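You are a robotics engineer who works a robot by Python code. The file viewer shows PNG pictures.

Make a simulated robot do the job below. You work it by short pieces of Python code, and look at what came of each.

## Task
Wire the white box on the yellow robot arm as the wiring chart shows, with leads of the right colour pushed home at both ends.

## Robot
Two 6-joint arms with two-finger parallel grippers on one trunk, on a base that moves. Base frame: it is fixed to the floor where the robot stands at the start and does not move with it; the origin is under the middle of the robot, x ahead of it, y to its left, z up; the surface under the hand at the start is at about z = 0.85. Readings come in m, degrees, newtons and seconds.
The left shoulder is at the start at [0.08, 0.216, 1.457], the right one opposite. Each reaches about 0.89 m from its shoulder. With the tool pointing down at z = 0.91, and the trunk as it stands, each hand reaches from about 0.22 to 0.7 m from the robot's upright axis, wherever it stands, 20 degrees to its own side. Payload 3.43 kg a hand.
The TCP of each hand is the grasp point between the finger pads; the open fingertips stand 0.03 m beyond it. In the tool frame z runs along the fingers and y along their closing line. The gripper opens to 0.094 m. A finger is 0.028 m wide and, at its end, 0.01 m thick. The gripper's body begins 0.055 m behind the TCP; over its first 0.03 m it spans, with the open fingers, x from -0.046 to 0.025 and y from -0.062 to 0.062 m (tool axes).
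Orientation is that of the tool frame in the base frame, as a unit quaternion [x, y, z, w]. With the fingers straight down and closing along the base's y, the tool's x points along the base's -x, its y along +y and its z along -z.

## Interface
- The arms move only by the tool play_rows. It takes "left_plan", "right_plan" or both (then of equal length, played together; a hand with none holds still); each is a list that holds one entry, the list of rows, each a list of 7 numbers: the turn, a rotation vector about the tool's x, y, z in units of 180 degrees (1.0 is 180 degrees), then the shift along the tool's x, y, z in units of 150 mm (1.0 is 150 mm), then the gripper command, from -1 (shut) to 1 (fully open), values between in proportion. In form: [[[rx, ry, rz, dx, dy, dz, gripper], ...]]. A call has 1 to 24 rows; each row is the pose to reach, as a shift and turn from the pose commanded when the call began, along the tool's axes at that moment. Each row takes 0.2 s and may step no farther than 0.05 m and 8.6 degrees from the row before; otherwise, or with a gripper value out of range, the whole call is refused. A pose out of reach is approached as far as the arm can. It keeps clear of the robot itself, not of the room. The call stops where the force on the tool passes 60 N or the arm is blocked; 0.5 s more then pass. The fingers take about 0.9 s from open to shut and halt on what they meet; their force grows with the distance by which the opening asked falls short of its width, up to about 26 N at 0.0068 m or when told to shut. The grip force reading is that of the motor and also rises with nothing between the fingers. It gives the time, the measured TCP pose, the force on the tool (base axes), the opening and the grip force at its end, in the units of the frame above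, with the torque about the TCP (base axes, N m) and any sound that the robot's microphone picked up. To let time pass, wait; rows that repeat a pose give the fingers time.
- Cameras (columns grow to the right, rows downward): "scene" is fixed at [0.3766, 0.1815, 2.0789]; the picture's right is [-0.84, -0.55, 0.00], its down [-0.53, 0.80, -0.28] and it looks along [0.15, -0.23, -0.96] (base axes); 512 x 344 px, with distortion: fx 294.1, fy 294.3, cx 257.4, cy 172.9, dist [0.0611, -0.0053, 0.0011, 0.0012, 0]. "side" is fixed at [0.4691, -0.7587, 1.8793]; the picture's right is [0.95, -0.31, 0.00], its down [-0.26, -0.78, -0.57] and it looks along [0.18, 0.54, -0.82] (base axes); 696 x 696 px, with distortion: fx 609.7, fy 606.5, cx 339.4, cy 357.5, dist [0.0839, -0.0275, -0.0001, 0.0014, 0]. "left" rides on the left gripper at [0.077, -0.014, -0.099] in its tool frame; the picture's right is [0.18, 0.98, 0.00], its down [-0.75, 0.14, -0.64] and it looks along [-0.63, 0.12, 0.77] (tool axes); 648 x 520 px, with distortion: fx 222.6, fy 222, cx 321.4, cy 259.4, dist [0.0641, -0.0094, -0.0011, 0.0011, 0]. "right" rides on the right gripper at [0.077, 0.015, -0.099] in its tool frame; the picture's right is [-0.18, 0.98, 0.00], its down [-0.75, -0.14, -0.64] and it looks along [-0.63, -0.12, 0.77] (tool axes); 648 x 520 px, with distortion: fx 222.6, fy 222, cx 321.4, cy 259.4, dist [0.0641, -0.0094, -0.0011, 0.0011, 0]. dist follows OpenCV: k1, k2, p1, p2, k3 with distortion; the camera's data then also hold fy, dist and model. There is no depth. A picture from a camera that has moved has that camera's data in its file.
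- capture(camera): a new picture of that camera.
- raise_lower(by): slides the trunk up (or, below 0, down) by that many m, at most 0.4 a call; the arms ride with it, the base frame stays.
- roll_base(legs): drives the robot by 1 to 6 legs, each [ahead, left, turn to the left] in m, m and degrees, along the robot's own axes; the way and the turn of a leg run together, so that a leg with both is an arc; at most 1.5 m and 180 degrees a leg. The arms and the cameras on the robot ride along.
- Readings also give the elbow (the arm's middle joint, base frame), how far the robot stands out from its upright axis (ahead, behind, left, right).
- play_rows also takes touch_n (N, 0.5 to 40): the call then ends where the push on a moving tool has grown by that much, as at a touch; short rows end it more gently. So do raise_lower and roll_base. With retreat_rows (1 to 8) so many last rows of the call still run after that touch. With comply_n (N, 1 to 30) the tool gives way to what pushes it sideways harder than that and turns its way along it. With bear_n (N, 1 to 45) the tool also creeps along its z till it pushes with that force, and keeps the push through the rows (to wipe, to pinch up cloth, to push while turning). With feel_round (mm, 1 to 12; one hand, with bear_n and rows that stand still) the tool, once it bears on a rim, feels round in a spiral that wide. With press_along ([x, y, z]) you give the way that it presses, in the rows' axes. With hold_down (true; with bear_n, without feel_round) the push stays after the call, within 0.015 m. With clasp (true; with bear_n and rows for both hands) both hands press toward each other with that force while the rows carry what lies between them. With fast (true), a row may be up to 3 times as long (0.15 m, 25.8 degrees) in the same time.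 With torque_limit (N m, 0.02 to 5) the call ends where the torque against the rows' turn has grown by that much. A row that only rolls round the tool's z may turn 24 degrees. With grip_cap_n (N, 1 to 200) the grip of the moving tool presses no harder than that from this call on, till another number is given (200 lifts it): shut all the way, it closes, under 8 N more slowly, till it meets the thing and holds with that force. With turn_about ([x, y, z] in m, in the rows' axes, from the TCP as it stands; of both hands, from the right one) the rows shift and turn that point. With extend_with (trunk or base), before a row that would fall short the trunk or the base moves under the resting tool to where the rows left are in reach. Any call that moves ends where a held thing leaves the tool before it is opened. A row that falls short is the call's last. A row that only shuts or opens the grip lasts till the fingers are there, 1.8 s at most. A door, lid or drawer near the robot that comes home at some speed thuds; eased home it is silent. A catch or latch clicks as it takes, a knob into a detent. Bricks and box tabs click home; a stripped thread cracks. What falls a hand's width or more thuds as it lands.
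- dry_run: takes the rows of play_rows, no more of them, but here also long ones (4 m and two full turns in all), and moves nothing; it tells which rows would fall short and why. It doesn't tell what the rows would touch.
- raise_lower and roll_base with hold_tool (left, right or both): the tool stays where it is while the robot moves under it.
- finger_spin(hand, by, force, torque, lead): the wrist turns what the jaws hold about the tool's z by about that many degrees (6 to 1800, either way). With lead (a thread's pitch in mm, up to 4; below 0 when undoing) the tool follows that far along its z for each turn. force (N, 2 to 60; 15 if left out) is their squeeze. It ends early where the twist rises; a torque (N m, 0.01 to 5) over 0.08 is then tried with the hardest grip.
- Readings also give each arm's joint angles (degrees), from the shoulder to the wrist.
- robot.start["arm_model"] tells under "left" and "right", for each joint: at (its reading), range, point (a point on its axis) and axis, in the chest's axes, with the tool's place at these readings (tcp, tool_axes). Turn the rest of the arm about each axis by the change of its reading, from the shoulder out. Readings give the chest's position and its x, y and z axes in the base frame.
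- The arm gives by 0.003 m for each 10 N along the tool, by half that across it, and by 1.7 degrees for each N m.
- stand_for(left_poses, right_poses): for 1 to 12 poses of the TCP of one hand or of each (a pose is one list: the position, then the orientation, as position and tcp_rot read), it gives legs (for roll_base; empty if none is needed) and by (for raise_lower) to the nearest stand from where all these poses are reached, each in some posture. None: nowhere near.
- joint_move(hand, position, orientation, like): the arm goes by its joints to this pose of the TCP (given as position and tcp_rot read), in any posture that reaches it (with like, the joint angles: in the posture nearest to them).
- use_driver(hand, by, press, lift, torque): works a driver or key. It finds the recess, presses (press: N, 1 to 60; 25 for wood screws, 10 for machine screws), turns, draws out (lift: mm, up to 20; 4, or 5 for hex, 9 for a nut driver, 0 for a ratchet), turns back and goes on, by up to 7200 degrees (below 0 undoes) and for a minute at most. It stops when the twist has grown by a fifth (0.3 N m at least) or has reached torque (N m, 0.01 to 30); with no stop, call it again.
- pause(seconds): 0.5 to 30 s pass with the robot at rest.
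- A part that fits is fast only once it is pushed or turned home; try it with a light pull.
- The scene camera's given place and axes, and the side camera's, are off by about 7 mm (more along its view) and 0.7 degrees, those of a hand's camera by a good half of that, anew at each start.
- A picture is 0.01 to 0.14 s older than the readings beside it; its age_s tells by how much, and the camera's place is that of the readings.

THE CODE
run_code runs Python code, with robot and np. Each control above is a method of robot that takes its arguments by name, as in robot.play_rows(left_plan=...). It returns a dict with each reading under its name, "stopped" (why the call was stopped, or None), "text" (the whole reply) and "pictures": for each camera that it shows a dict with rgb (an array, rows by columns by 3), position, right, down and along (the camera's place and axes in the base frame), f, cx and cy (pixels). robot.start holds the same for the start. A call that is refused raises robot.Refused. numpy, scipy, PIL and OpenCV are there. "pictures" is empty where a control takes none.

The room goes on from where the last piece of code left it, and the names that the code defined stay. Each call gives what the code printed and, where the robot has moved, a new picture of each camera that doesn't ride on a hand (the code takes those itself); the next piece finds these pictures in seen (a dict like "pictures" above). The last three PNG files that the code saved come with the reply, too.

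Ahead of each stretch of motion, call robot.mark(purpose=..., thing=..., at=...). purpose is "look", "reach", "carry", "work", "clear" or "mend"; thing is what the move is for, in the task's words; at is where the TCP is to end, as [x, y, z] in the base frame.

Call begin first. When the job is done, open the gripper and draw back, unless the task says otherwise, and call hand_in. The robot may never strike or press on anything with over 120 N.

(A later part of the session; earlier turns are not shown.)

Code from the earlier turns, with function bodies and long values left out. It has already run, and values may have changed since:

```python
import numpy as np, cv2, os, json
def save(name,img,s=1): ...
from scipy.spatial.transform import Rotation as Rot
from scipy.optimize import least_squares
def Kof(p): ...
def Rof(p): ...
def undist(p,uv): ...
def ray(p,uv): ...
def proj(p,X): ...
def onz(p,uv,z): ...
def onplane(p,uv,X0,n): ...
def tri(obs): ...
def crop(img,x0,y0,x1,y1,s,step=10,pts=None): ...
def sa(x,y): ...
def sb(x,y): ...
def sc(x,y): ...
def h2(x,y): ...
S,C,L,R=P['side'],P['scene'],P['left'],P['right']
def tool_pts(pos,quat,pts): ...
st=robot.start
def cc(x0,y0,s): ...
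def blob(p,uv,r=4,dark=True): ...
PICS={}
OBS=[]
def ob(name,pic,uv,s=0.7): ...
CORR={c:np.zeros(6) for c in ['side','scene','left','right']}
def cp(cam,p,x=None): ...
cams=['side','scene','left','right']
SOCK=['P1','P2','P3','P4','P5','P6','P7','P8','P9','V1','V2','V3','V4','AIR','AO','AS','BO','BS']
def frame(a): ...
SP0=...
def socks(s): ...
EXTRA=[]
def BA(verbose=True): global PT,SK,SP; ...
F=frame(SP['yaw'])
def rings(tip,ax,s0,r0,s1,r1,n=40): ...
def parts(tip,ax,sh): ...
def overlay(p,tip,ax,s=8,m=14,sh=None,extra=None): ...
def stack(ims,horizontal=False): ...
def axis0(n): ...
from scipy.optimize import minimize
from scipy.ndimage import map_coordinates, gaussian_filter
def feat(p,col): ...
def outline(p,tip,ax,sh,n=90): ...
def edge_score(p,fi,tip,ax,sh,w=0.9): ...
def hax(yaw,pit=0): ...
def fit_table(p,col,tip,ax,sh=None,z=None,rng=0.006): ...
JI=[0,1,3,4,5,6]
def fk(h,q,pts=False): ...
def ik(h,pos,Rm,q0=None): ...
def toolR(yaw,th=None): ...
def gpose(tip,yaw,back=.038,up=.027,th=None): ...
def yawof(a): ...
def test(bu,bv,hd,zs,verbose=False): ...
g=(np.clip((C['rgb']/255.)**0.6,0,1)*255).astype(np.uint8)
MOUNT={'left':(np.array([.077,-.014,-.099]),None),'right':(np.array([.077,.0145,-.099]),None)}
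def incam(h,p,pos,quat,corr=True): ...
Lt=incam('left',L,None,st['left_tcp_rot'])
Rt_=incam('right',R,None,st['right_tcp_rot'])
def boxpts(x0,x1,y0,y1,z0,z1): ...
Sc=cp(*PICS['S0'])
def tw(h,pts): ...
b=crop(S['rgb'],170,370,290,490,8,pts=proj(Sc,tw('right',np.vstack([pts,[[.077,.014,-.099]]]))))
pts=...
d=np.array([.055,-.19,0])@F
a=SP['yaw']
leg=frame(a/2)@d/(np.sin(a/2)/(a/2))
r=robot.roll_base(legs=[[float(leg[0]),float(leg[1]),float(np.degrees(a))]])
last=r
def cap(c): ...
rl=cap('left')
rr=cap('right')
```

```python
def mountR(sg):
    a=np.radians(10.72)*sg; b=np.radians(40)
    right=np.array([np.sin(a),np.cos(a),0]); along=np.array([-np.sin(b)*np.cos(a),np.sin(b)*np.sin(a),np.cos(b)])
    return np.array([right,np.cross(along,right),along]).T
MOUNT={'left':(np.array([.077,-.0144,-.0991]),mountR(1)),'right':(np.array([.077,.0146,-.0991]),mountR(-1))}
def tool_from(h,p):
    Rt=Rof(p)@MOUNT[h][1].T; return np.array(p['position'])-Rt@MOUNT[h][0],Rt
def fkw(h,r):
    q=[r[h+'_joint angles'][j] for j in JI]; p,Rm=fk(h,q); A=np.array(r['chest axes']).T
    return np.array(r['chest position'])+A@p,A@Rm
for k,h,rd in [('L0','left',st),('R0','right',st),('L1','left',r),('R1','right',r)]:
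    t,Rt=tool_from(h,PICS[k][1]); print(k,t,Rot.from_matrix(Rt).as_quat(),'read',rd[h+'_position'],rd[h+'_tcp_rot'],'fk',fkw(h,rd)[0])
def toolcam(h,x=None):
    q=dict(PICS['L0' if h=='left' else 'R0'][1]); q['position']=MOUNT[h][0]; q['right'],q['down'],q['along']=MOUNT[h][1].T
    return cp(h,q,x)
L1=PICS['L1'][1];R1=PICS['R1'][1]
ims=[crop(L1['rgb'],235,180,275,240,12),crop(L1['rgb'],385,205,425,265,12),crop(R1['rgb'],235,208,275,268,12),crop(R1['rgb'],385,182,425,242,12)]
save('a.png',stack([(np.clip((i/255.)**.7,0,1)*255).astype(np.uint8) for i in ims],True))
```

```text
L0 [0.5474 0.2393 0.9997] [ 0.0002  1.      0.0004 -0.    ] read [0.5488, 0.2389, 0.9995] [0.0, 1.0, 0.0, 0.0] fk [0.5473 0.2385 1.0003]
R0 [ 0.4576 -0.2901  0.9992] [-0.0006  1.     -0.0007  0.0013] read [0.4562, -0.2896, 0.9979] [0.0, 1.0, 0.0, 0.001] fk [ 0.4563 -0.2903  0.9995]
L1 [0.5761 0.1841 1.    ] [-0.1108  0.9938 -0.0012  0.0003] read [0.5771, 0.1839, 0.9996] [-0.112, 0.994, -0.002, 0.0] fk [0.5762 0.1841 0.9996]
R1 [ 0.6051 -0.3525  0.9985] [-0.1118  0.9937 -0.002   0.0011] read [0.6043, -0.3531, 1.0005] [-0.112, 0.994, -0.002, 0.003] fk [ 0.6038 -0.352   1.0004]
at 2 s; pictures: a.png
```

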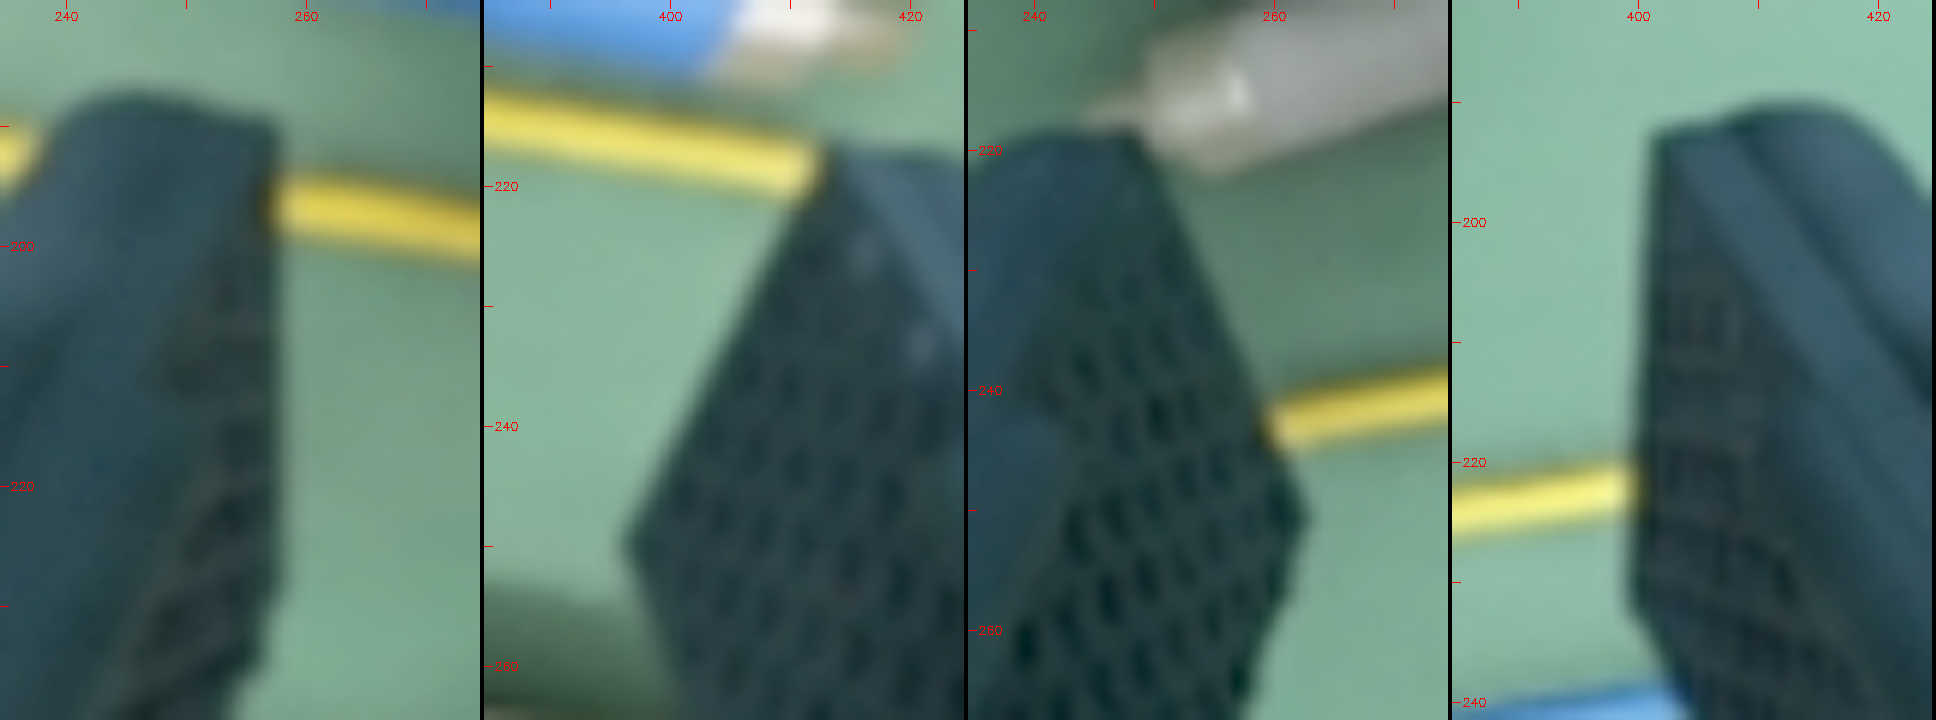

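```python
TOBS={'left':[((1,-1),(257.7,189.5)),((-1,-1),(258,227.5)),((1,1),(413.3,216.3)),((-1,1),(395.8,250))],
      'right':[((1,-1),(248.5,218)),((-1,-1),(263,250.3)),((1,1),(401,192.5)),((-1,1),(399,231))]}
SCR={'left':[h2(411.5,630),h2(565.5,644.5),h2(897,684),h2(1026.5,701)],'right':[h2(356.5,688),h2(477.5,675),h2(792.5,642),h2(945.5,630)]}
SP0.update(fw=.0135,fz=.0295,sx=.025,sz=-.064,sy1=.034,sy2=.017)
def fingers(co,s,pt):
    r=[(s['fw']-.0138)/.0007,(s['fz']-.0298)/.0007,(s['sx']-.025)/.001]
    for h in ('left','right'):
        c=toolcam(h,co[h])
        r+=list(((proj(c,[[a*s['fw'],b*.047,s['fz']] for (a,b),_ in TOBS[h]])-np.array([u for _,u in TOBS[h]]))/0.5).ravel())
        r+=list(((proj(c,[[s['sx'],y,s['sz']] for y in(-s['sy1'],-s['sy2'],s['sy2'],s['sy1'])])-np.array(SCR[h]))/0.8).ravel())
    return r
EXTRA.append(fingers)
for n,xy,r_ in [('P9',(597,549),5),('P7',(671,559),5),('P5',(742,569),5),('V4',(151,514),8),('V3',(253,526),8)]: ob(n,'L1',blob(L1,h2(*xy),r_),.3)
ob('AIR','R1',blob(R1,h2(1130,638),7),.5)
BA()
rs=cap('side'); PICS['S1']=('side',rs['pictures']['side']); PICS['C1']=('scene',cap('scene')['pictures']['scene'])
PLUGS=[n+e for n in ['Y1','B','Y2','Y3','G1','G2','G3','Y4','G4'] for e in 'LR']
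AX={n:axis0(n) for n in PLUGS}
vis={'L0':['Y1L','Y2L','Y3L','G2L','BL'],'L1':['Y1L','Y2L','Y3L','BL'],'R0':['G3R','G4R','Y4R'],'R1':['G2R','Y3R','BR','G1R'],
 'S0':['Y1R','BR','Y2R','Y3R','G1R','G2R','Y4R','G4R','Y2L','Y3L','G1L','G2L','G3L','Y4L','G4L'],'S1':['G3R']}
FITS={}
for k,ns in vis.items():
    p=cp(*PICS[k])
    for n in ns: FITS[k,n]=fit_table(p,n[0],PT['t'+n],AX[n],rng=.003)
ims=[overlay(cp(*PICS[k]),*FITS[k,n][:2],m=6) for k in ['L1','R1','S0','S1'] for n in vis[k]]
save('a.png',stack([stack(ims[i:i+4],True) for i in range(0,len(ims),4)]))
```

```text
cost 33.07255720702871 268
side [ 1.916   2.4837 -2.4989] [-0.2381  0.0333  0.3934] sd [3.1 3.3 3.2]
scene [ -0.7064   0.8397 -12.9185] [ 0.2357 -0.39   -0.699 ] sd [4.4 4.3 3.3]
left [-6.6101 -0.0099  7.3499] [-0.2914 -0.4932 -0.0789] sd [0.4 0.6 0.6]
right [-2.8009  0.1621  4.1125] [ 0.1468  0.1377 -0.4165] sd [0.2 0.6 0.6]
{'yaw': (0.2247, 2.5), 'uP': (0.6998, 0.5), 'vP': (0.1962, 1.8), 'dP': (0.0402, 0.1), 'zP': (0.9222, 1.0), 'zT': (0.9827, 1.1), 'uV': (0.6992, 0.6), 'vV': (-0.0431, 1.7), 'dV': (0.0382, 0.2), 'zV': (0.9375, 1.0), 'uA': (0.7006, 0.9), 'vA': (-0.2412, 1.8), 'zA': (0.9341, 1.3), 'uG': (0.6996, 1.0), 'vG': (-0.3887, 2.0), 'dG': (0.0446, 0.7), 'DG': (0.1009, 0.8), 'zG': (0.9349, 3.2), 'zt': (0.8515, 1.6), 'fw': (0.0132, 0.1), 'fz': (0.0297, 0.7), 'sx': (0.0243, 0.6), 'sz': (-0.0626, 0.8), 'sy1': (0.0383, 0.5), 'sy2': (0.021, 0.3)} 12.87284775898008
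 big tG1R R0 [ 0.4  -1.93]
 big bfr C0 [2.59 0.52]
at 2 s; pictures: a.png
```

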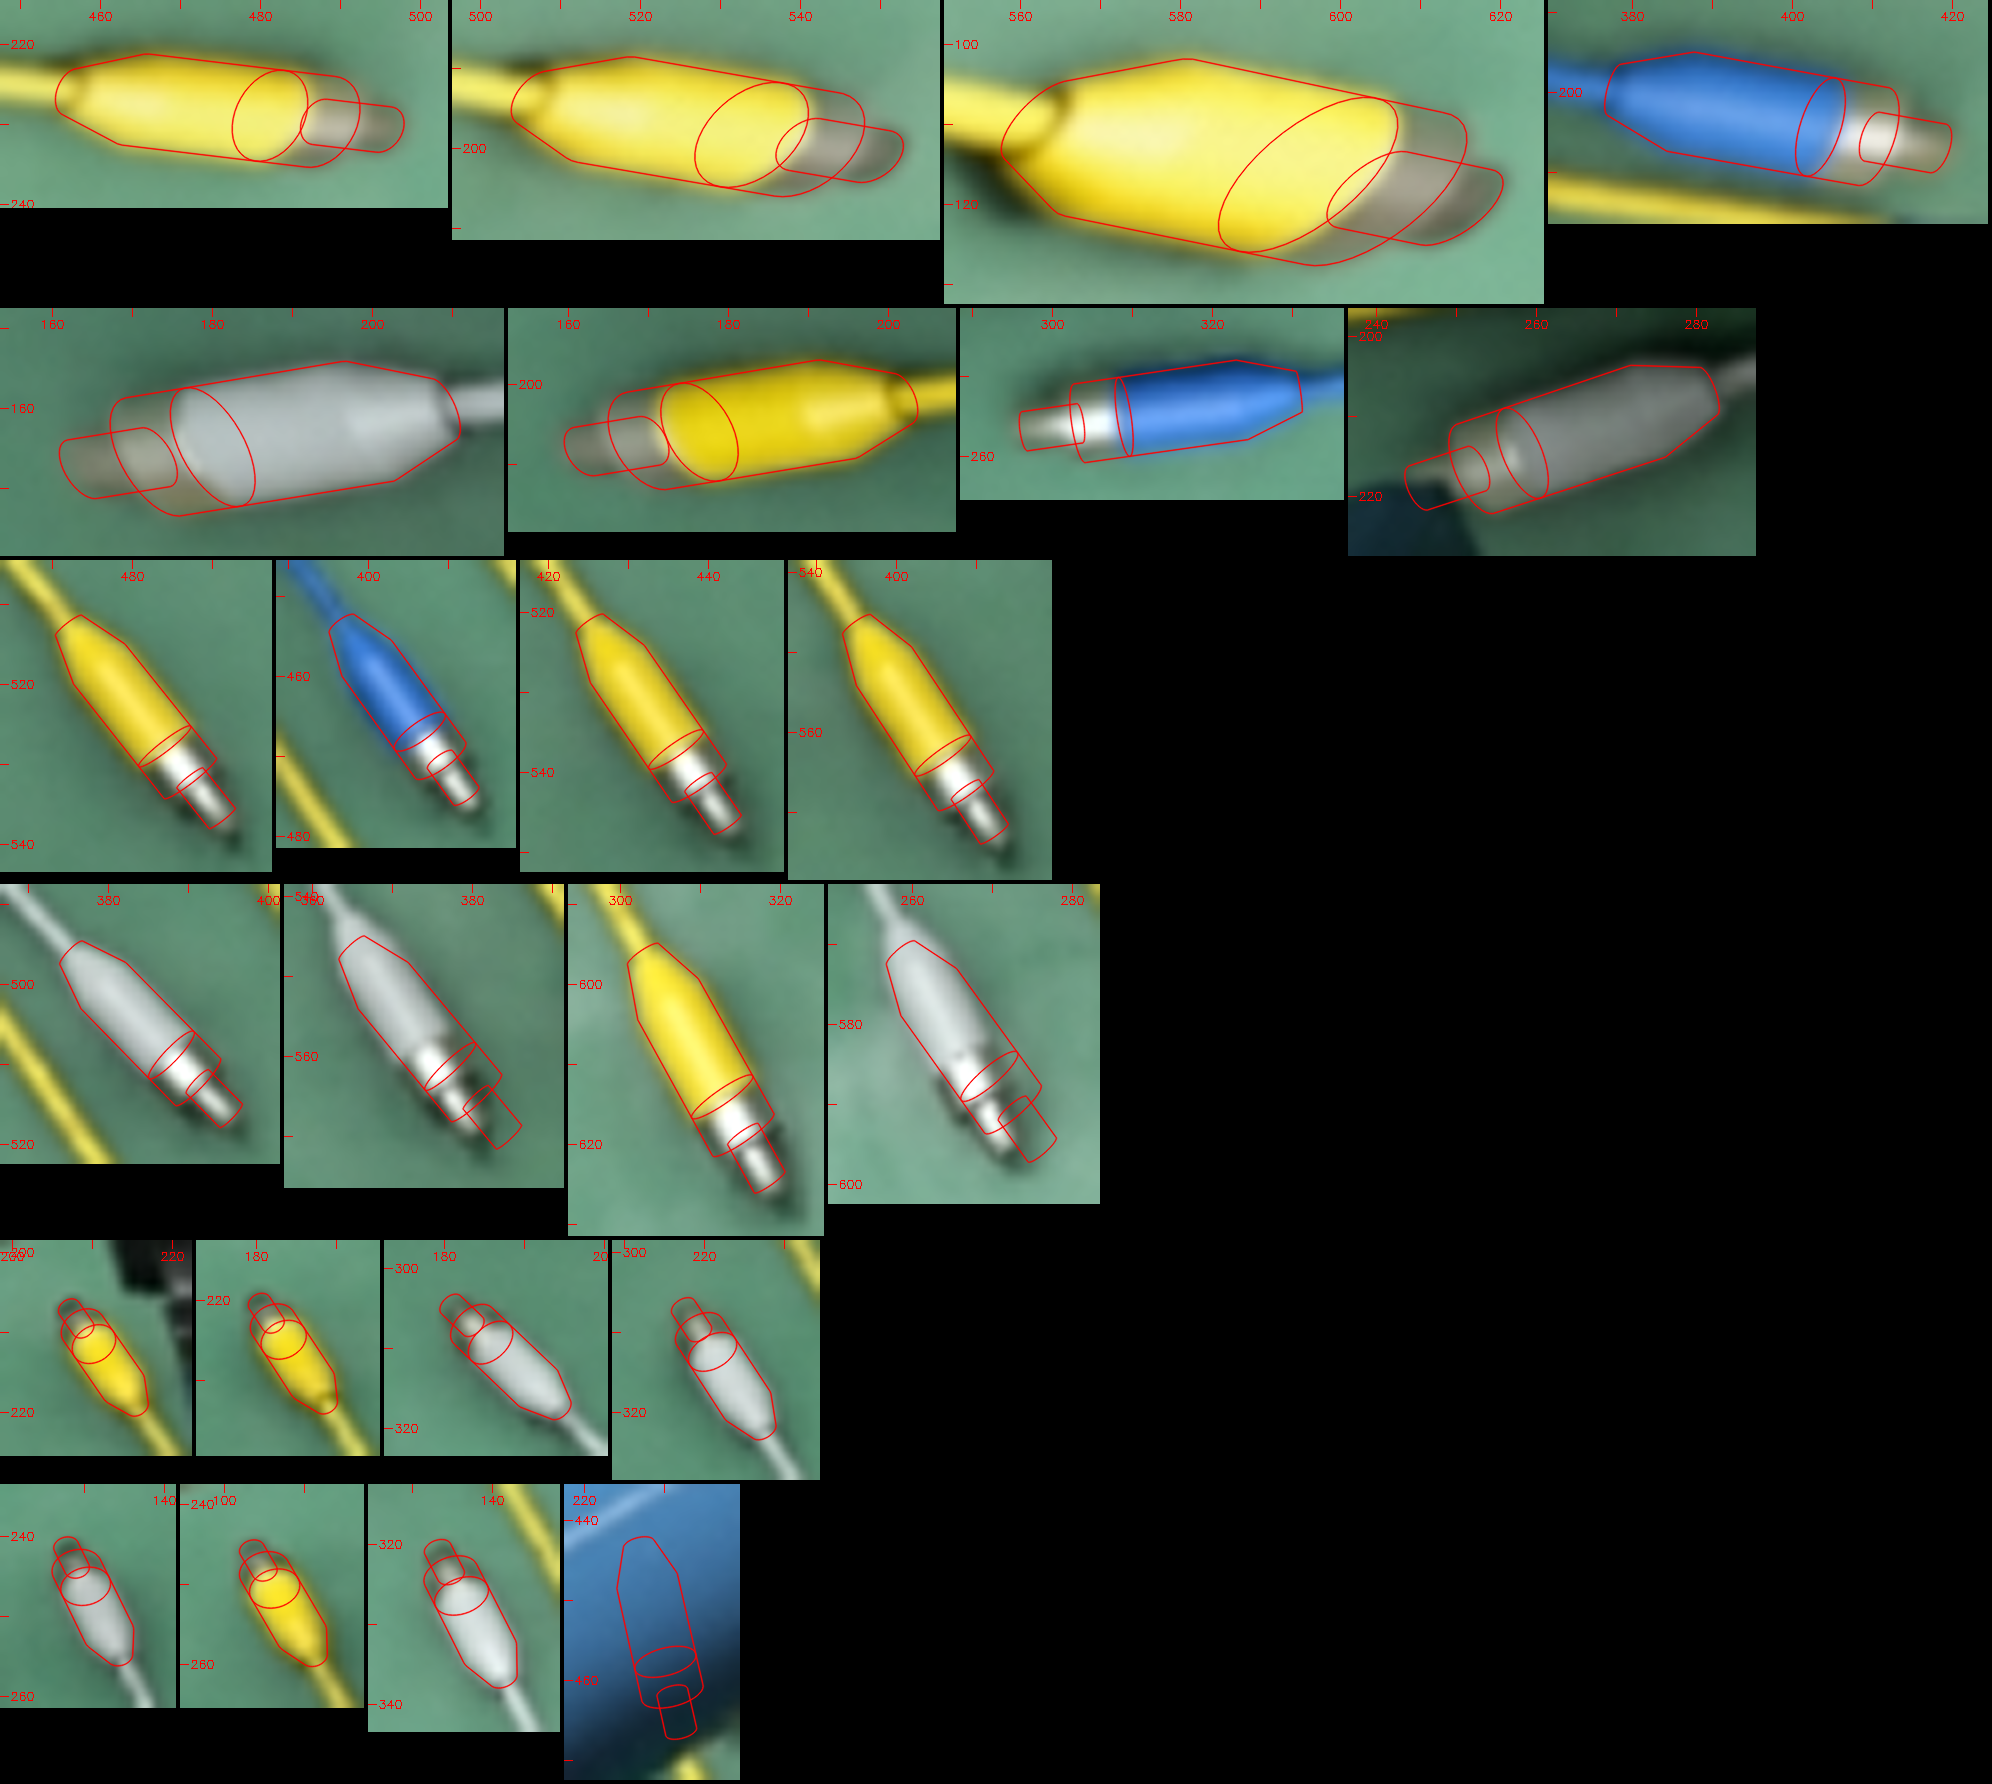

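```python
def setob(name,pic,uv,s):
    OBS[:]=[o for o in OBS if not(o[0]==name and o[1]==pic)]; ob(name,pic,uv,s)
for (k,n),(t,a,s) in FITS.items():
    if (k,n) in [('S0','G2R'),('S0','G4R'),('S1','G3R')]: continue
    setob('t'+n,k,proj(cp(*PICS[k]),t)[0],0.5)
    if k[0] in 'LR': AX[n]=a
OBS[:]=[o for o in OBS if not(o[0]=='tG1R' and o[1]=='R0') and o[0] not in('c1','c2','c3')]
BA(); F=frame(SP['yaw'])
from scipy.interpolate import CubicSpline, PchipInterpolator
from scipy.spatial.transform import Slerp
UP=np.array([0,0,1.])
def T(u,v,z): return np.array([u,v,z])@F
def look(h):
    r=robot.capture(camera=h); p=r['pictures'][h]; return p
def pose(h): return tool_from(h,look(h))
def g(op): return float(np.clip(op/0.094*2-1,-1,1))
GR={'left':1.0,'right':1.0}
def to_rows(p0,R0,poses,grips):
    return [[*(Rot.from_matrix(R0.T@Rm).as_rotvec()/np.pi),*(R0.T@(p-p0)/.15),float(gi)] for (p,Rm),gi in zip(poses,grips)]
def ease(n,a=0.25):
    t=(np.arange(n)+.5)/n; v=np.minimum(1,np.minimum(t,1-t)/a+0.1); s=np.cumsum(v); return s/s[-1]
def path(way,n):
    # way: list of (pos,R); smooth path through the places, spaced by length and turn
    ps=np.array([w[0] for w in way]); Rs=Rot.from_matrix([w[1] for w in way])
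    d=np.maximum(np.linalg.norm(np.diff(ps,axis=0),axis=1)/.035,(Rs[:-1].inv()*Rs[1:]).magnitude()/np.radians(7.5))+1e-3
    k=np.r_[0,np.cumsum(d)]/d.sum(); s=np.clip(ease(n),0,1); k[-1]=1
    return list(zip(PchipInterpolator(k,ps)(s),Slerp(k,Rs)(s).as_matrix()))
def okrows(p0,R0,poses,dm=.045,am=8.2):
    al=[(p0,R0)]+poses
    return all(np.linalg.norm(b[0]-a[0])<dm and np.degrees(Rot.from_matrix(a[1].T@b[1]).magnitude())<am for a,b in zip(al,al[1:]))
def grid(x0,x1,y0,y1,z0,z1,n=3): return np.array([[x,y,z] for x in np.linspace(x0,x1,n) for y in np.linspace(y0,y1,n) for z in np.linspace(z0,z1,n)])
def handpts(h,op):
    w=op/2; a=np.linspace(0,2*np.pi,16,endpoint=False); c=np.c_[np.cos(a),np.sin(a),0*a]
    cam=grid(-.018,.018,-.015,.015,-.032,0)@MOUNT[h][1].T+MOUNT[h][0]
    return {'finger':np.vstack([grid(-.014,.014,w,w+.01,0,.03),grid(-.014,.014,-w-.01,-w,0,.03),grid(-.014,.014,-w-.016,w+.016,-.055,0)]),
     'body':np.vstack([grid(-.025,.025,-.047,.047,-.125,-.055,4),grid(-.046,-.025,-.022,.022,-.12,-.08),c*.04+[0,0,-.125],c*.04+[0,0,-.15],c*.046+[0,0,-.205]]),'cam':cam}
def boxes():
    u=SP['uP']; v=SP['vP']
    return {'box':(u,u+.1,v-.195,v+.035,.89,1.05),'valves':(u,u+.1,SP['vV']-.135,SP['vV']+.02,.91,1.015),'air':(u,u+.1,SP['vA']-.025,SP['vA']+.025,.91,1.005),
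            'grips':(u,u+.13,SP['vG']-.17,SP['vG']+.025,.91,1.02),'jaws':(u+.015,u+.06,SP['vG']-.165,SP['vG']+.02,1.0,1.07)}
DONE={}
def clear(h,poses,op,show=True):
    best={}; bx=boxes()
    for n in DONE:
        s=F@SK[n]; bx['plug'+n]=(s[0]-.04,s[0],s[1]-.007,s[1]+.007,s[2]-.007,s[2]+.007)
    ops=np.broadcast_to(op,len(poses))
    for i,(p,Rm) in enumerate(poses):
        for part,q in handpts(h,ops[i]).items():
            X=(q@Rm.T+p)@F.T
            for n,b in bx.items():
                lo,hi=np.array(b[::2]),np.array(b[1::2]); e=np.maximum(lo-X,X-hi); d=(np.linalg.norm(np.maximum(e,0),axis=1)+np.minimum(e.max(1),0)).min()
                if d<best.get((part,n),(9,))[0]: best[part,n]=(d,i)
    o=sorted(best.items(),key=lambda kv:kv[1][0])[:4]
    if show: print(h,'clear',[(k,round(v[0]*1000),v[1]) for k,v in o])
    return o[0][1][0]
def brief(r):
    print('t',r['t'],'stopped',r['stopped'],*[ '\n '+str((h,(F@np.array(r[h+'_position'])).round(4).tolist(),'F(uvz)',(F@np.array(r[h+'_force'])).round(1).tolist(),'M',r[h+'_moment'],'open',r[h+'_opening'],r[h+'_gripper_force'])) for h in('left','right')])
    known=('left_','right_','t:','trunk','robot x','stands','chest')
    for l in r['text'].split('\n'):
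        if not l.startswith(known): print('  >',l)
def plan(ways,grips=None,nmin=2,hold=0):
    # ways: hand -> list of poses to pass; grips: hand -> (value, from share, to share)
    st_={h:pose(h) for h in ways}
    for n in range(nmin,25):
        ps={h:path([st_[h]]+ways[h],n) for h in ways}
        if all(okrows(*st_[h],ps[h]) for h in ways): break
    else: raise Exception('too long')
    out={}; gs={}
    for h in ways:
        gv=np.full(n,GR[h])
        if grips and h in grips:
            v,a,b=grips[h]; gv=np.interp((np.arange(n)+1)/n,[a,b],[GR[h],v])
        ps[h]=ps[h]+[ps[h][-1]]*hold; gv=np.r_[gv,[gv[-1]]*hold]; gs[h]=gv
        out[h+'_plan']=[to_rows(*st_[h],ps[h],gv)]
    return out,ps,gs
def check(pl):
    out,ps,gs=pl; m=9
    for h in ps: m=min(m,clear(h,ps[h],np.maximum((gs[h]+1)/2*.094,.014)))
    d=robot.dry_run(**out); print('rows',len(gs[h]),'dry:',d['text'][:400]); return m
def run(pl,**kw):
    global last
    out,ps,gs=pl; last=robot.play_rows(**out,**kw)
    for h in gs: GR[h]=float(gs[h][-1])
    brief(last); return last
BACK=.0375; UPG=.0269
def grasp(n,du=0,lift=0,back=0):
    return gpose(PT['t'+n]+F[0]*du+UP*lift-AX[n]*back,yawof(AX[n]),BACK,UPG)
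hl=grasp('Y1L',-.012,.035,.005); hr=grasp('Y1R',-.024,.035,.005)
pl=plan({'left':[hl],'right':[hr]},{'left':(g(.04),0,.6),'right':(g(.062),0,.6)}); check(pl)
print(F@hl[0],F@hr[0],F@PT['tY1L'],F@PT['tY1R'])
```

```text
cost 35.28579933726058 265
side [2.2941 6.1055 1.9009] [-0.0673 -0.0027  0.4411] sd [3.  3.4 2.2]
scene [ -0.638    0.9637 -10.4541] [ 0.2366 -0.3632 -0.6211] sd [4.4 4.3 2.9]
left [-6.5572  0.0939  7.2448] [-0.244  -0.5284 -0.0316] sd [0.3 0.6 0.6]
right [-2.7401  0.167   4.006 ] [ 0.1123  0.1036 -0.4597] sd [0.2 0.6 0.6]
{'yaw': (0.223, 2.3), 'uP': (0.6997, 0.5), 'vP': (0.1973, 1.7), 'dP': (0.0402, 0.1), 'zP': (0.9221, 0.9), 'zT': (0.9822, 1.1), 'uV': (0.6991, 0.5), 'vV': (-0.0422, 1.6), 'dV': (0.0381, 0.2), 'zV': (0.9375, 0.9), 'uA': (0.7004, 0.9), 'vA': (-0.2406, 1.6), 'zA': (0.9344, 1.2), 'uG': (0.6994, 1.0), 'vG': (-0.3873, 1.7), 'dG': (0.0444, 0.7), 'DG': (0.1006, 0.7), 'zG': (0.9348, 3.2), 'zt': (0.8543, 1.2), 'fw': (0.0132, 0.1), 'fz': (0.0296, 0.7), 'sx': (0.0243, 0.5), 'sz': (-0.0627, 0.8), 'sy1': (0.0384, 0.4), 'sy2': (0.021, 0.3)} 12.779032729721703
 big bfr C0 [2.44 0.55]
left clear [(('body', 'box'), 14, 14), (('cam', 'box'), 21, 14), (('finger', 'box'), 27, 14), (('finger', 'valves'), 81, 1)]
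right clear [(('cam', 'grips'), 17, 14), (('body', 'grips'), 21, 13), (('body', 'jaws'), 34, 13), (('cam', 'jaws'), 34, 14)]
rows 15 dry: every row is in reach
[0.6357 0.2236 0.9164] [ 0.6489 -0.6502  0.9161] [0.6461 0.2661 0.8545] [ 0.6742 -0.6926  0.8542]
at 2 s; pictures: scene, side
```

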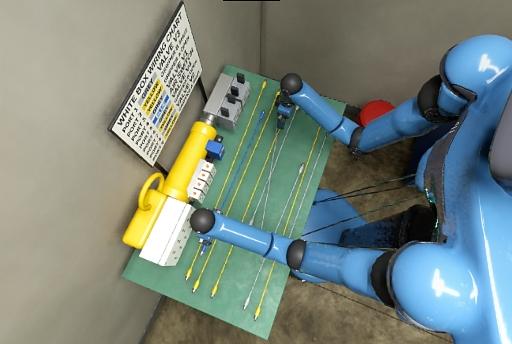

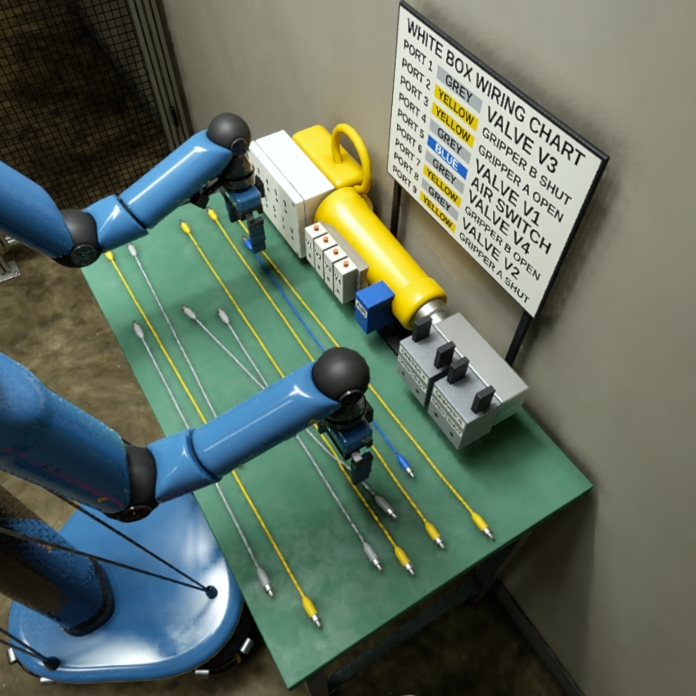

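```python
robot.mark(purpose='reach',thing='yellow lead',at=list(hl[0]))
run(pl)
NP=[2]
def snap():
    i=NP[0]; NP[0]+=1
    for h in('left','right'): PICS[h[0].upper()+str(i)]=(h,look(h))
    return 'L%d'%i,'R%d'%i
kl,kr=snap()
for h,k,tg in(('left',kl,hl),('right',kr,hr)):
    t,Rm=tool_from(h,PICS[k][1]); print(h,(t-tg[0])*1000,np.degrees(Rot.from_matrix(tg[1].T@Rm).as_rotvec()))
def show(k,s=2,pts=None):
    p=cp(*PICS[k]); X=np.array(list(SK.values())+[PT['t'+n] for n in PLUGS]); ok=((X-p['position'])@p['along'])>.02
    return crop(p['rgb'],0,0,648,400,s,20,pts=proj(p,X[ok]))
save('a.png',show(kl)); save('b.png',show(kr))
```

```text
t 5.9 stopped None 
 ('left', [0.6376, 0.2221, 0.9173], 'F(uvz)', [0.1, 1.2, 0.3], 'M', [-0.01, -0.02, 0.0], 'open', 0.0403, 0.0) 
 ('right', [0.6493, -0.6522, 0.9161], 'F(uvz)', [-0.1, -0.1, 0.2], 'M', [-0.01, 0.0, -0.04], 'open', 0.0622, 0.1)
  > left joints allow a turn about the tool's z of: [250.0, -90.0]
  > right joints allow a turn about the tool's z of: [100.0, -240.0]
left [ 2.593  -2.7247  1.9161] [-0.2497 -0.0665  0.4073]
right [ 1.4522 -1.4576 -0.1358] [ 0.0429  0.2124 -0.2787]
at 6 s; pictures: scene, side, a.png, b.png
```

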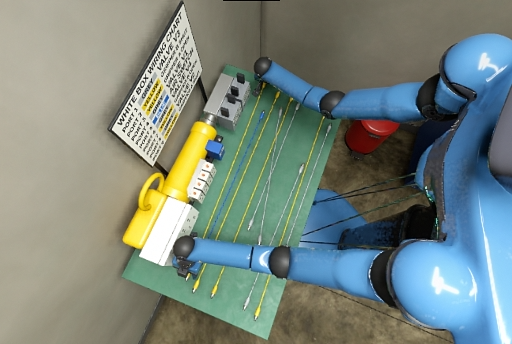

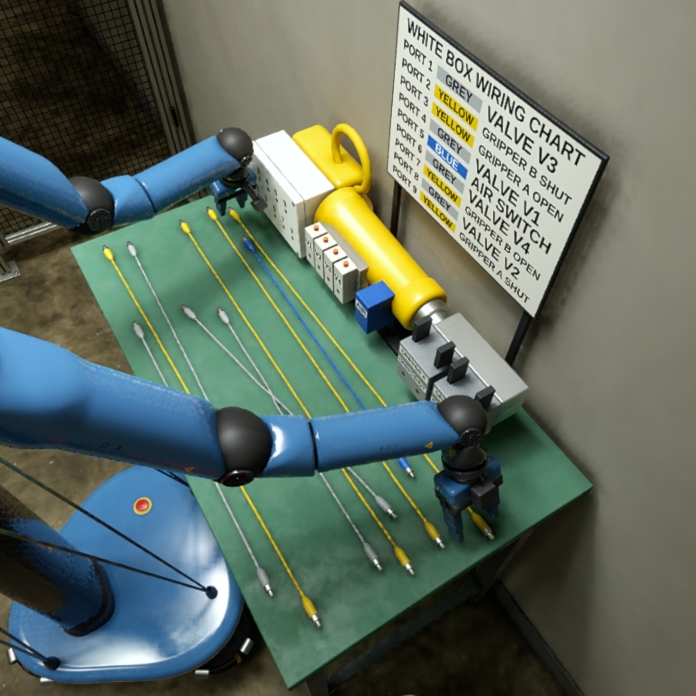

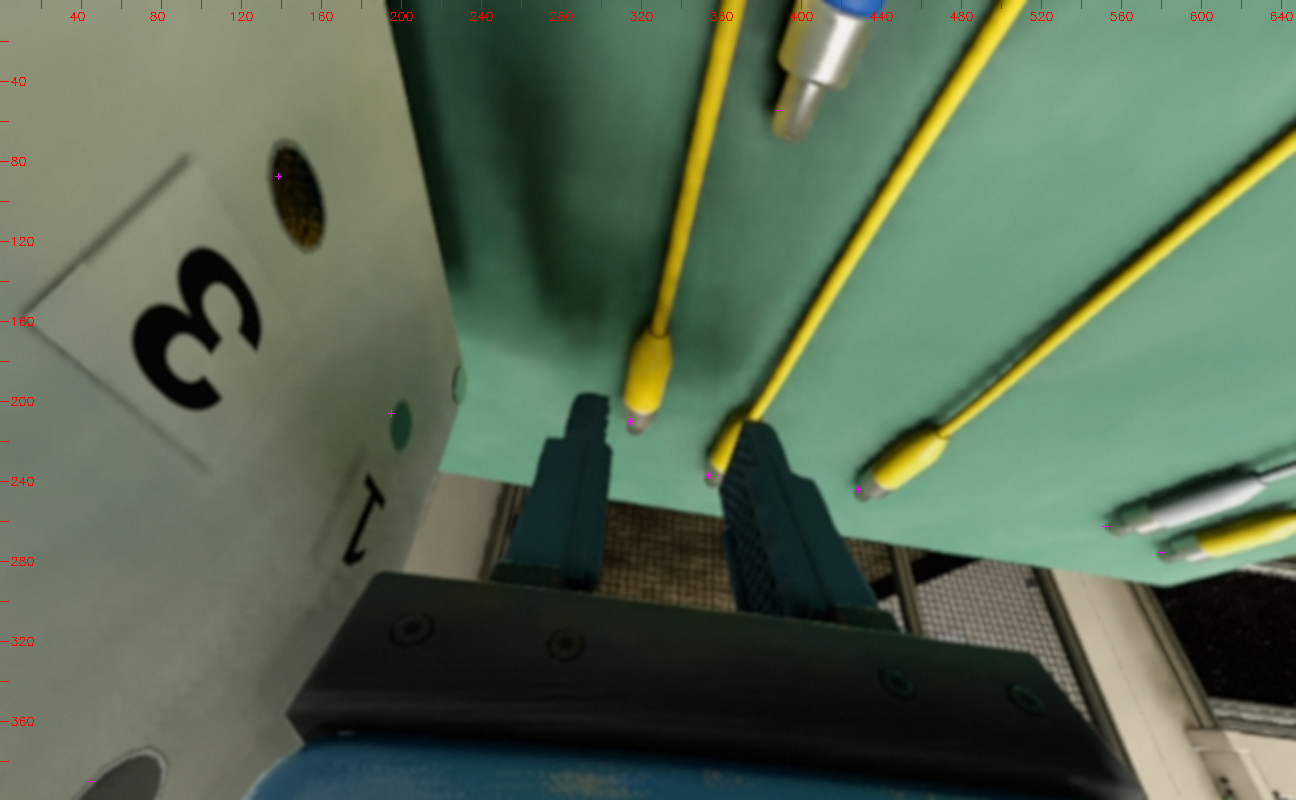

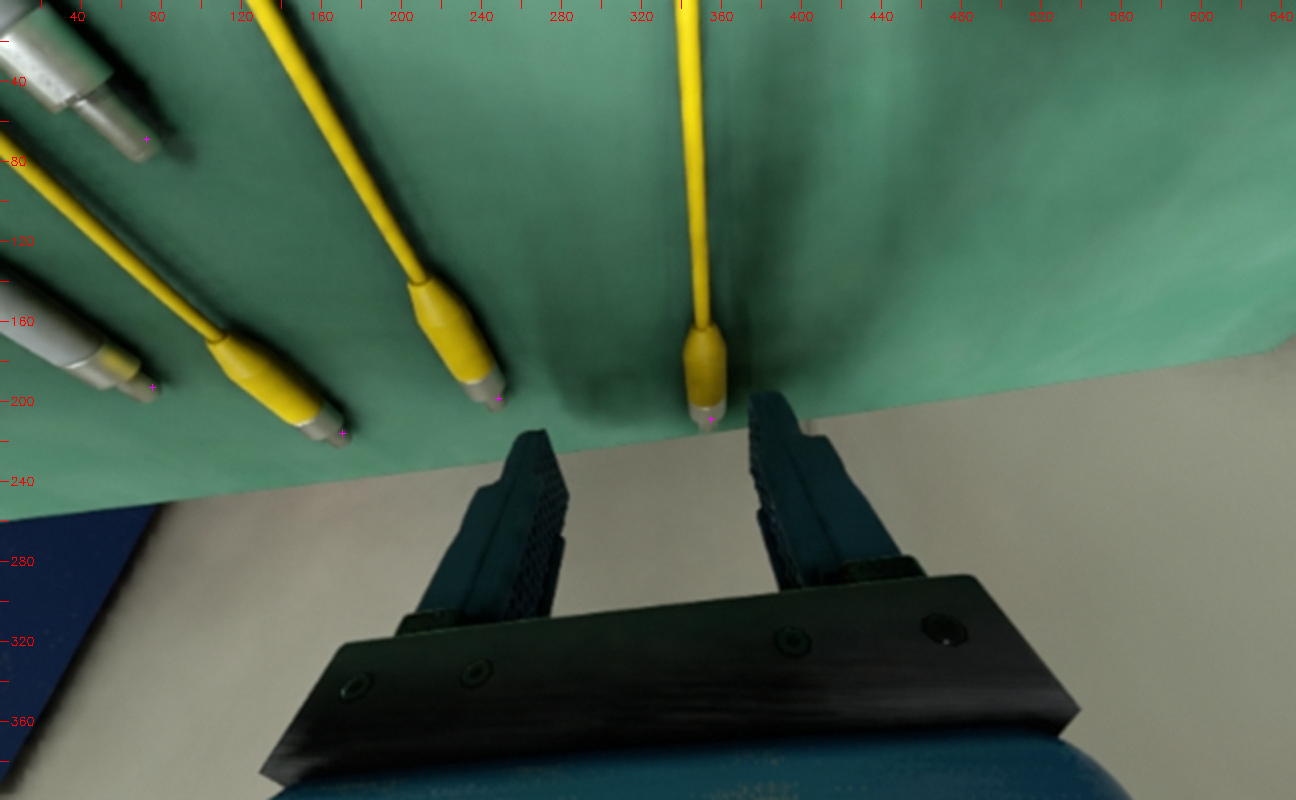

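```python
def ellipse_center(p,uv,X0,n,rad=.0075):
    # centre of a dark hole, found on the rectified face
    e1=np.cross(UP,n); e2=UP; c=onplane(p,uv,X0,n); gg=np.arange(-.009,.00901,.0002)
    Xs=c+gg[None,:,None]*e1+gg[:,None,None]*e2; q=proj(p,Xs.reshape(-1,3))
    im=np.stack([map_coordinates(p['rgb'][...,k].astype(float),q[:,::-1].T,order=1,mode='nearest').reshape(len(gg),len(gg)) for k in range(3)],2)
    ang=np.linspace(0,2*np.pi,72,endpoint=False); cs=np.c_[np.cos(ang),np.sin(ang)]
    def sc_(x):
        o=[]
        for dr in(-.0005,.0005):
            pt=(np.array(x[:2])*.001+cs*(x[2]*.001+dr)+.009)/.0002
            o.append(np.stack([map_coordinates(im[...,k],pt[:,::-1].T,order=1,mode='nearest') for k in range(3)],1))
        return -np.sqrt(np.linalg.norm(o[1]-o[0],axis=1)+1).mean()
    x=min(([a,b,4.2] for a in np.arange(-3,3.1,.5) for b in np.arange(-3,3.1,.5)),key=sc_)
    x=minimize(sc_,x,method='Nelder-Mead',options=dict(initial_simplex=np.vstack([x,x+np.eye(3)*.3]))).x
    X=c+e1*x[0]*.001+e2*x[1]*.001
    v=cv2.resize(im.astype(np.uint8),None,fx=3,fy=3,interpolation=cv2.INTER_CUBIC)
    cv2.circle(v,tuple(int(round(((x[i]*.001+.009)/.0002+.5)*3*16)) for i in(0,1)),int(x[2]*.001/.0002*3*16),(255,0,0),1,cv2.LINE_AA,4)
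    return proj(p,X)[0],x[2],v[::-1,::-1]
ims=[]
p=cp(*PICS[kl])
for n,uv in[('P3',(148,97)),('P1',(200,212))]:
    c,rr_,v=ellipse_center(p,uv,SK[n],F[0]); print(n,c,rr_); setob(n,kl,c,.6); ims.append(v)
def fit_at(k,n,uv=None,rng=.0045,sig=.5):
    p=cp(*PICS[k]); t0=PT['t'+n] if uv is None else onz(p,uv,SP['zt'])
    t,a,s=fit_table(p,n[0],t0,AX[n],rng=rng); FITS[k,n]=(t,a,s); setob('t'+n,k,proj(p,t)[0],sig); AX[n]=a
    print(k,n,'d',(F@(t-PT['t'+n])*1000).round(1),'yaw',round(np.degrees(yawof(a)-SP['yaw']),1),round(s,2))
    return overlay(p,t,a,m=8,s=6)
for k,n in[(kl,'Y1L'),(kl,'Y3L'),(kl,'G3L'),(kr,'Y1R'),(kr,'Y2R'),(kr,'Y3R')]: ims.append(fit_at(k,n))
save('a.png',stack([stack(ims[:4],True),stack(ims[4:],True)]))
DP={}
def cpk(k):
    c,p=PICS[k]; q=cp(c,p)
    return cp(c,q,DP[k]) if k in DP else q
def fproj(p,X,Rm,pos):
    c=(X-pos)@Rm; x=c[:,0]/c[:,2]; y=c[:,1]/c[:,2]; k1,k2,p1,p2,k3=p['dist']; r2=x*x+y*y; f=1+k1*r2+k2*r2*r2
    return np.c_[p['f']*(x*f+2*p1*x*y+p2*(r2+2*x*x))+p['cx'],p['fy']*(y*f+p1*(r2+2*y*y)+2*p2*x*y)+p['cy']]
PSIG=[.0005,.0015]
def BA(verbose=True):
    global SP,PT,SK,F
    names=sorted({o[0] for o in OBS if o[0] not in SOCK}); keys=list(SP0)
    hp=[k for k in PICS if k[0] in'LR' and any(o[1]==k for o in OBS)]
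    x0=np.r_[np.concatenate([CORR[c] for c in cams]),[SP0[k] for k in keys],np.ravel([PT[n] for n in names]),np.ravel([DP.get(k,np.zeros(6)) for k in hp])]
    i1=24+len(keys); i2=i1+3*len(names)
    grp={k:[o for o in OBS if o[1]==k] for k in PICS}; grp={k:([o[0] for o in v],np.array([o[2] for o in v]),np.array([o[3] for o in v])[:,None],Rof(PICS[k][1])) for k,v in grp.items() if v}
    def un(x): return {c:x[6*i:6*i+6] for i,c in enumerate(cams)},dict(zip(keys,x[24:i1])),dict(zip(names,x[i1:i2].reshape(-1,3))),dict(zip(hp,x[i2:].reshape(-1,6)))
    def res(x):
        co,s,pt,dp=un(x); pt={**pt,**socks(s)}; r=[]; Rc={c:cv2.Rodrigues(co[c][3:])[0] for c in cams}
        for k,(ns,uv,sg,Rm) in grp.items():
            c,p=PICS[k]; pos=p['position']+Rm@co[c][:3]; Rm=Rm@Rc[c]
            if k in dp: pos=pos+Rm@dp[k][:3]; Rm=Rm@cv2.Rodrigues(dp[k][3:])[0]; r.append(dp[k]/np.repeat(PSIG,3))
            r.append(((fproj(p,np.array([pt[n] for n in ns]),Rm,pos)-uv)/sg).ravel())
        for c in cams: r.append(co[c]/((1 if c in('side','scene') else .6)*np.array([.005,.005,.008,.008,.008,.008])))
        r.append([(pt[n][2]-s['zt'])/0.0003 for n in names if n[0]=='t'])
        Fm=frame(s['yaw']); r.append([((Fm@pt[n])[0]-s[k])/0.001 for n,k in [('bfr','uP'),('bfl','uP'),('gBr','uG'),('gAl','uG'),('airr','uA')]])
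        for e in EXTRA: r.append(e(co,s,pt))
        return np.concatenate(r)
    o=least_squares(res,x0,x_scale=0.001,loss='soft_l1',f_scale=2.5,max_nfev=15)
    co,SP,pt,dp=un(o.x); PT.update(pt); DP.update(dp); CORR.update(co); SK=socks(SP); SP0.update(SP); F=frame(SP['yaw'])
    sd=np.sqrt(np.diag(np.linalg.inv(o.jac.T@o.jac)))
    if verbose:
        print('cost',round(o.cost,1),len(o.fun))
        for i,c in enumerate(cams): print(c,(co[c][:3]*1000).round(1),np.degrees(co[c][3:]).round(2),'sd',(sd[6*i:6*i+3]*1000).round(1))
        print(' '.join('%s=%.4f(%.1f)'%(k,v,e*1000) for (k,v),e in zip(SP.items(),sd[24:])), np.degrees(SP['yaw']))
        for k in hp[-8:]: print(k,(dp[k][:3]*1000).round(1),np.degrees(dp[k][3:]).round(2))
        al={**PT,**SK}
        for n,k,uv,s in OBS:
            e=proj(cpk(k),al[n])[0]-uv
            if np.linalg.norm(e)>2.5*s: print(' big',n,k,e.round(2))
import time; t0=time.time(); BA(); print(time.time()-t0)
```

```text
P3 [149.3696  99.4369] 5.073309074044499
P1 [200.3282 212.4903] 4.918666134676073
L2 Y1L d [-2.6  3.7  0. ] yaw 91.5 0.41
L2 Y3L d [-5.7  4.7  0. ] yaw 90.1 0.31
L2 G3L d [-23.5   6.6   0. ] yaw 102.0 0.28
R2 Y1R d [-1.8 -2.4  0. ] yaw -88.6 0.27
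R2 Y2R d [-2.3 -2.8  0. ] yaw -90.5 0.37
R2 Y3R d [-4.  -3.4  0. ] yaw -90.6 0.35
cost 57.9 317
side [2.7 3.7 3.4] [-0.11 -0.08  0.38] sd [2.9 3.2 1.8]
scene [-0.2  0.7 -8.7] [ 0.26 -0.33 -0.74] sd [4.4 4.3 2.7]
left [-6.4  0.9  6.2] [-0.08 -0.57 -0.09] sd [0.3 0.6 0.6]
right [-3.1  0.6  2.8] [ 0.05  0.27 -0.54] sd [0.2 0.6 0.6]
yaw=0.2245(2.0) uP=0.6979(0.5) vP=0.1956(1.5) dP=0.0400(0.1) zP=0.9242(0.9) zT=0.9842(1.1) uV=0.6977(0.5) vV=-0.0426(1.4) dV=0.0381(0.2) zV=0.9391(1.0) uA=0.6985(0.9) vA=-0.2410(1.6) zA=0.9372(1.6) uG=0.6977(1.0) vG=-0.3873(1.5) dG=0.0443(0.7) DG=0.1002(0.7) zG=0.9375(3.1) zt=0.8579(1.0) fw=0.0133(0.1) fz=0.0289(0.7) sx=0.0247(0.5) sz=-0.0640(0.9) sy1=0.0383(0.5) sy2=0.0209(0.3) 12.861140049031524
L0 [-0.   0.1 -0.1] [-0.01 -0.05  0.04]
R0 [-0.3  0.  -0.2] [ 0.01 -0.07 -0.06]
L1 [ 0.1 -0.  -0. ] [0.01 0.04 0.03]
R1 [ 0.1  0.4 -0.6] [-0.05  0.03 -0.07]
L2 [-0.  -1.1  0. ] [ 0.09 -0.07 -0.11]
R2 [ 0.1 -0.5 -0.3] [ 0.05 -0.01  0.04]
 big tG3L S0 [-1.3   1.26]
 big tG3L L2 [-0.53 -1.81]
3.2870476245880127
at 6 s; pictures: a.png
```

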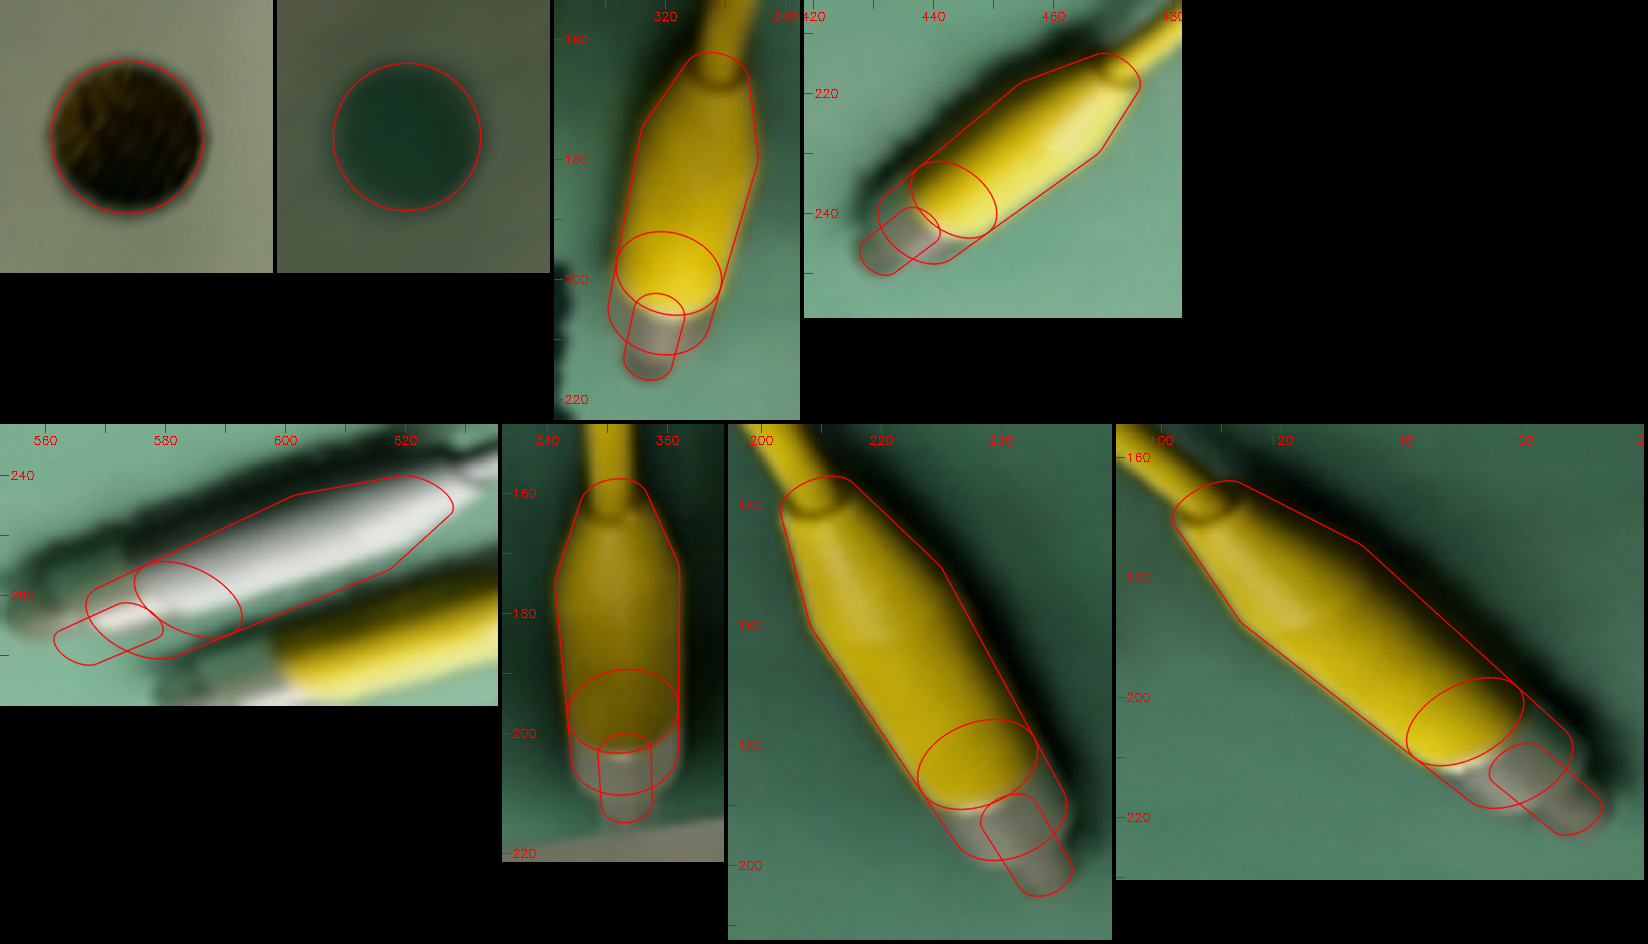

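```python
OBS[:]=[o for o in OBS if not(o[0]=='tG3L' and o[1]=='L2')]; AX['G3L']=axis0('G3L')
def feat(p,col):
    im=gaussian_filter(p['rgb'].astype(float),(.5,.5,0)); r,g_,b=im[...,0],im[...,1],im[...,2]
    if col=='Y': return .5*(r-b)/(r+b+30)+.5*(r-b)/150
    if col=='B': return .5*(b-g_)/(b+g_+30)*3+.5*(b-g_)/80
    return .6*(r+b-1.6*g_)/(g_+40)*2+.4*(r+b-1.2*g_)/100
def fit_at(k,n,uv=None,rng=.003,sig=.5,add=True,yaw=None):
    p=cpk(k); t0=PT['t'+n] if uv is None else onz(p,uv,SP['zt'])
    t,a,s=fit_table(p,n[0],t0,AX[n] if yaw is None else hax(yaw),rng=rng,z=SP['zt']); FITS[k,n]=(t,a,s)
    if add: setob('t'+n,k,proj(p,t)[0],sig)
    print(k,n,'d',(F@(t-PT['t'+n])*1000).round(1),'yaw',round(np.degrees(yawof(a)-SP['yaw']),1),round(s,2))
    return overlay(p,t,a,m=8,s=6)
EXTRA.append(lambda co,s,pt:[(s['zt']-.857)/.001])
ims=[fit_at(k,n) for k,n in[(kl,'Y1L'),(kl,'Y3L'),(kr,'Y1R'),(kr,'Y2R'),(kr,'Y3R')]]
BA()
for n,k in(('Y1L',kl),('Y1R',kr)): AX[n]=FITS[k,n][1]; print(F@PT['t'+n])
Sp=cp('side',seen['side']); t,Rm=tool_from('left',PICS[kl][1])
save('a.png',stack([stack(ims,True),crop(seen['side']['rgb'],200,160,290,240,10,pts=proj(Sp,handpts('left',.04)['cam']@Rm.T+t))]))
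```

```text
L2 Y1L d [-0.  -0.2  0.1] yaw 92.5 0.34
L2 Y3L d [ 0.4 -0.3  0.2] yaw 91.4 0.26
R2 Y1R d [-0.9  0.4  0. ] yaw -89.4 0.26
R2 Y2R d [-0.3 -0.3 -0. ] yaw -91.2 0.32
R2 Y3R d [-0.5 -1.1  0.1] yaw -91.3 0.29
cost 40.6 316
side [3.6 5.2 3.2] [-0.07 -0.12  0.46] sd [2.9 3.2 1.8]
scene [ -0.5   1.  -10.3] [ 0.25 -0.33 -0.66] sd [4.4 4.3 2.8]
left [-6.9  0.7  6.2] [-0.12 -0.39 -0.04] sd [0.3 0.5 0.5]
right [-2.8  0.6  2.8] [ 0.07  0.18 -0.51] sd [0.2 0.6 0.5]
yaw=0.2235(2.0) uP=0.6984(0.5) vP=0.1969(1.5) dP=0.0402(0.1) zP=0.9237(0.8) zT=0.9837(0.9) uV=0.6982(0.5) vV=-0.0420(1.4) dV=0.0381(0.2) zV=0.9385(0.8) uA=0.6990(0.9) vA=-0.2405(1.6) zA=0.9367(1.5) uG=0.6982(1.0) vG=-0.3869(1.5) dG=0.0443(0.7) DG=0.1004(0.7) zG=0.9366(3.1) zt=0.8572(0.7) fw=0.0133(0.1) fz=0.0290(0.6) sx=0.0241(0.5) sz=-0.0635(0.8) sy1=0.0388(0.5) sy2=0.0212(0.3) 12.804991969755754
L0 [-0.   0.  -0.3] [-0.01 -0.05  0.01]
R0 [-0.2 -0.1 -0.2] [ 0.02 -0.05 -0.06]
L1 [-0.  -0.1 -0. ] [ 0.01  0.04 -0.  ]
R1 [ 0.1  0.3 -0.6] [-0.03  0.02 -0.06]
L2 [-0.3 -1.  -0. ] [ 0.05 -0.04 -0.  ]
R2 [ 0.1 -0.6 -0.3] [ 0.06 -0.    0.05]
[0.6443 0.2647 0.8572]
[ 0.6718 -0.6912  0.8571]
at 6 s; pictures: a.png
```

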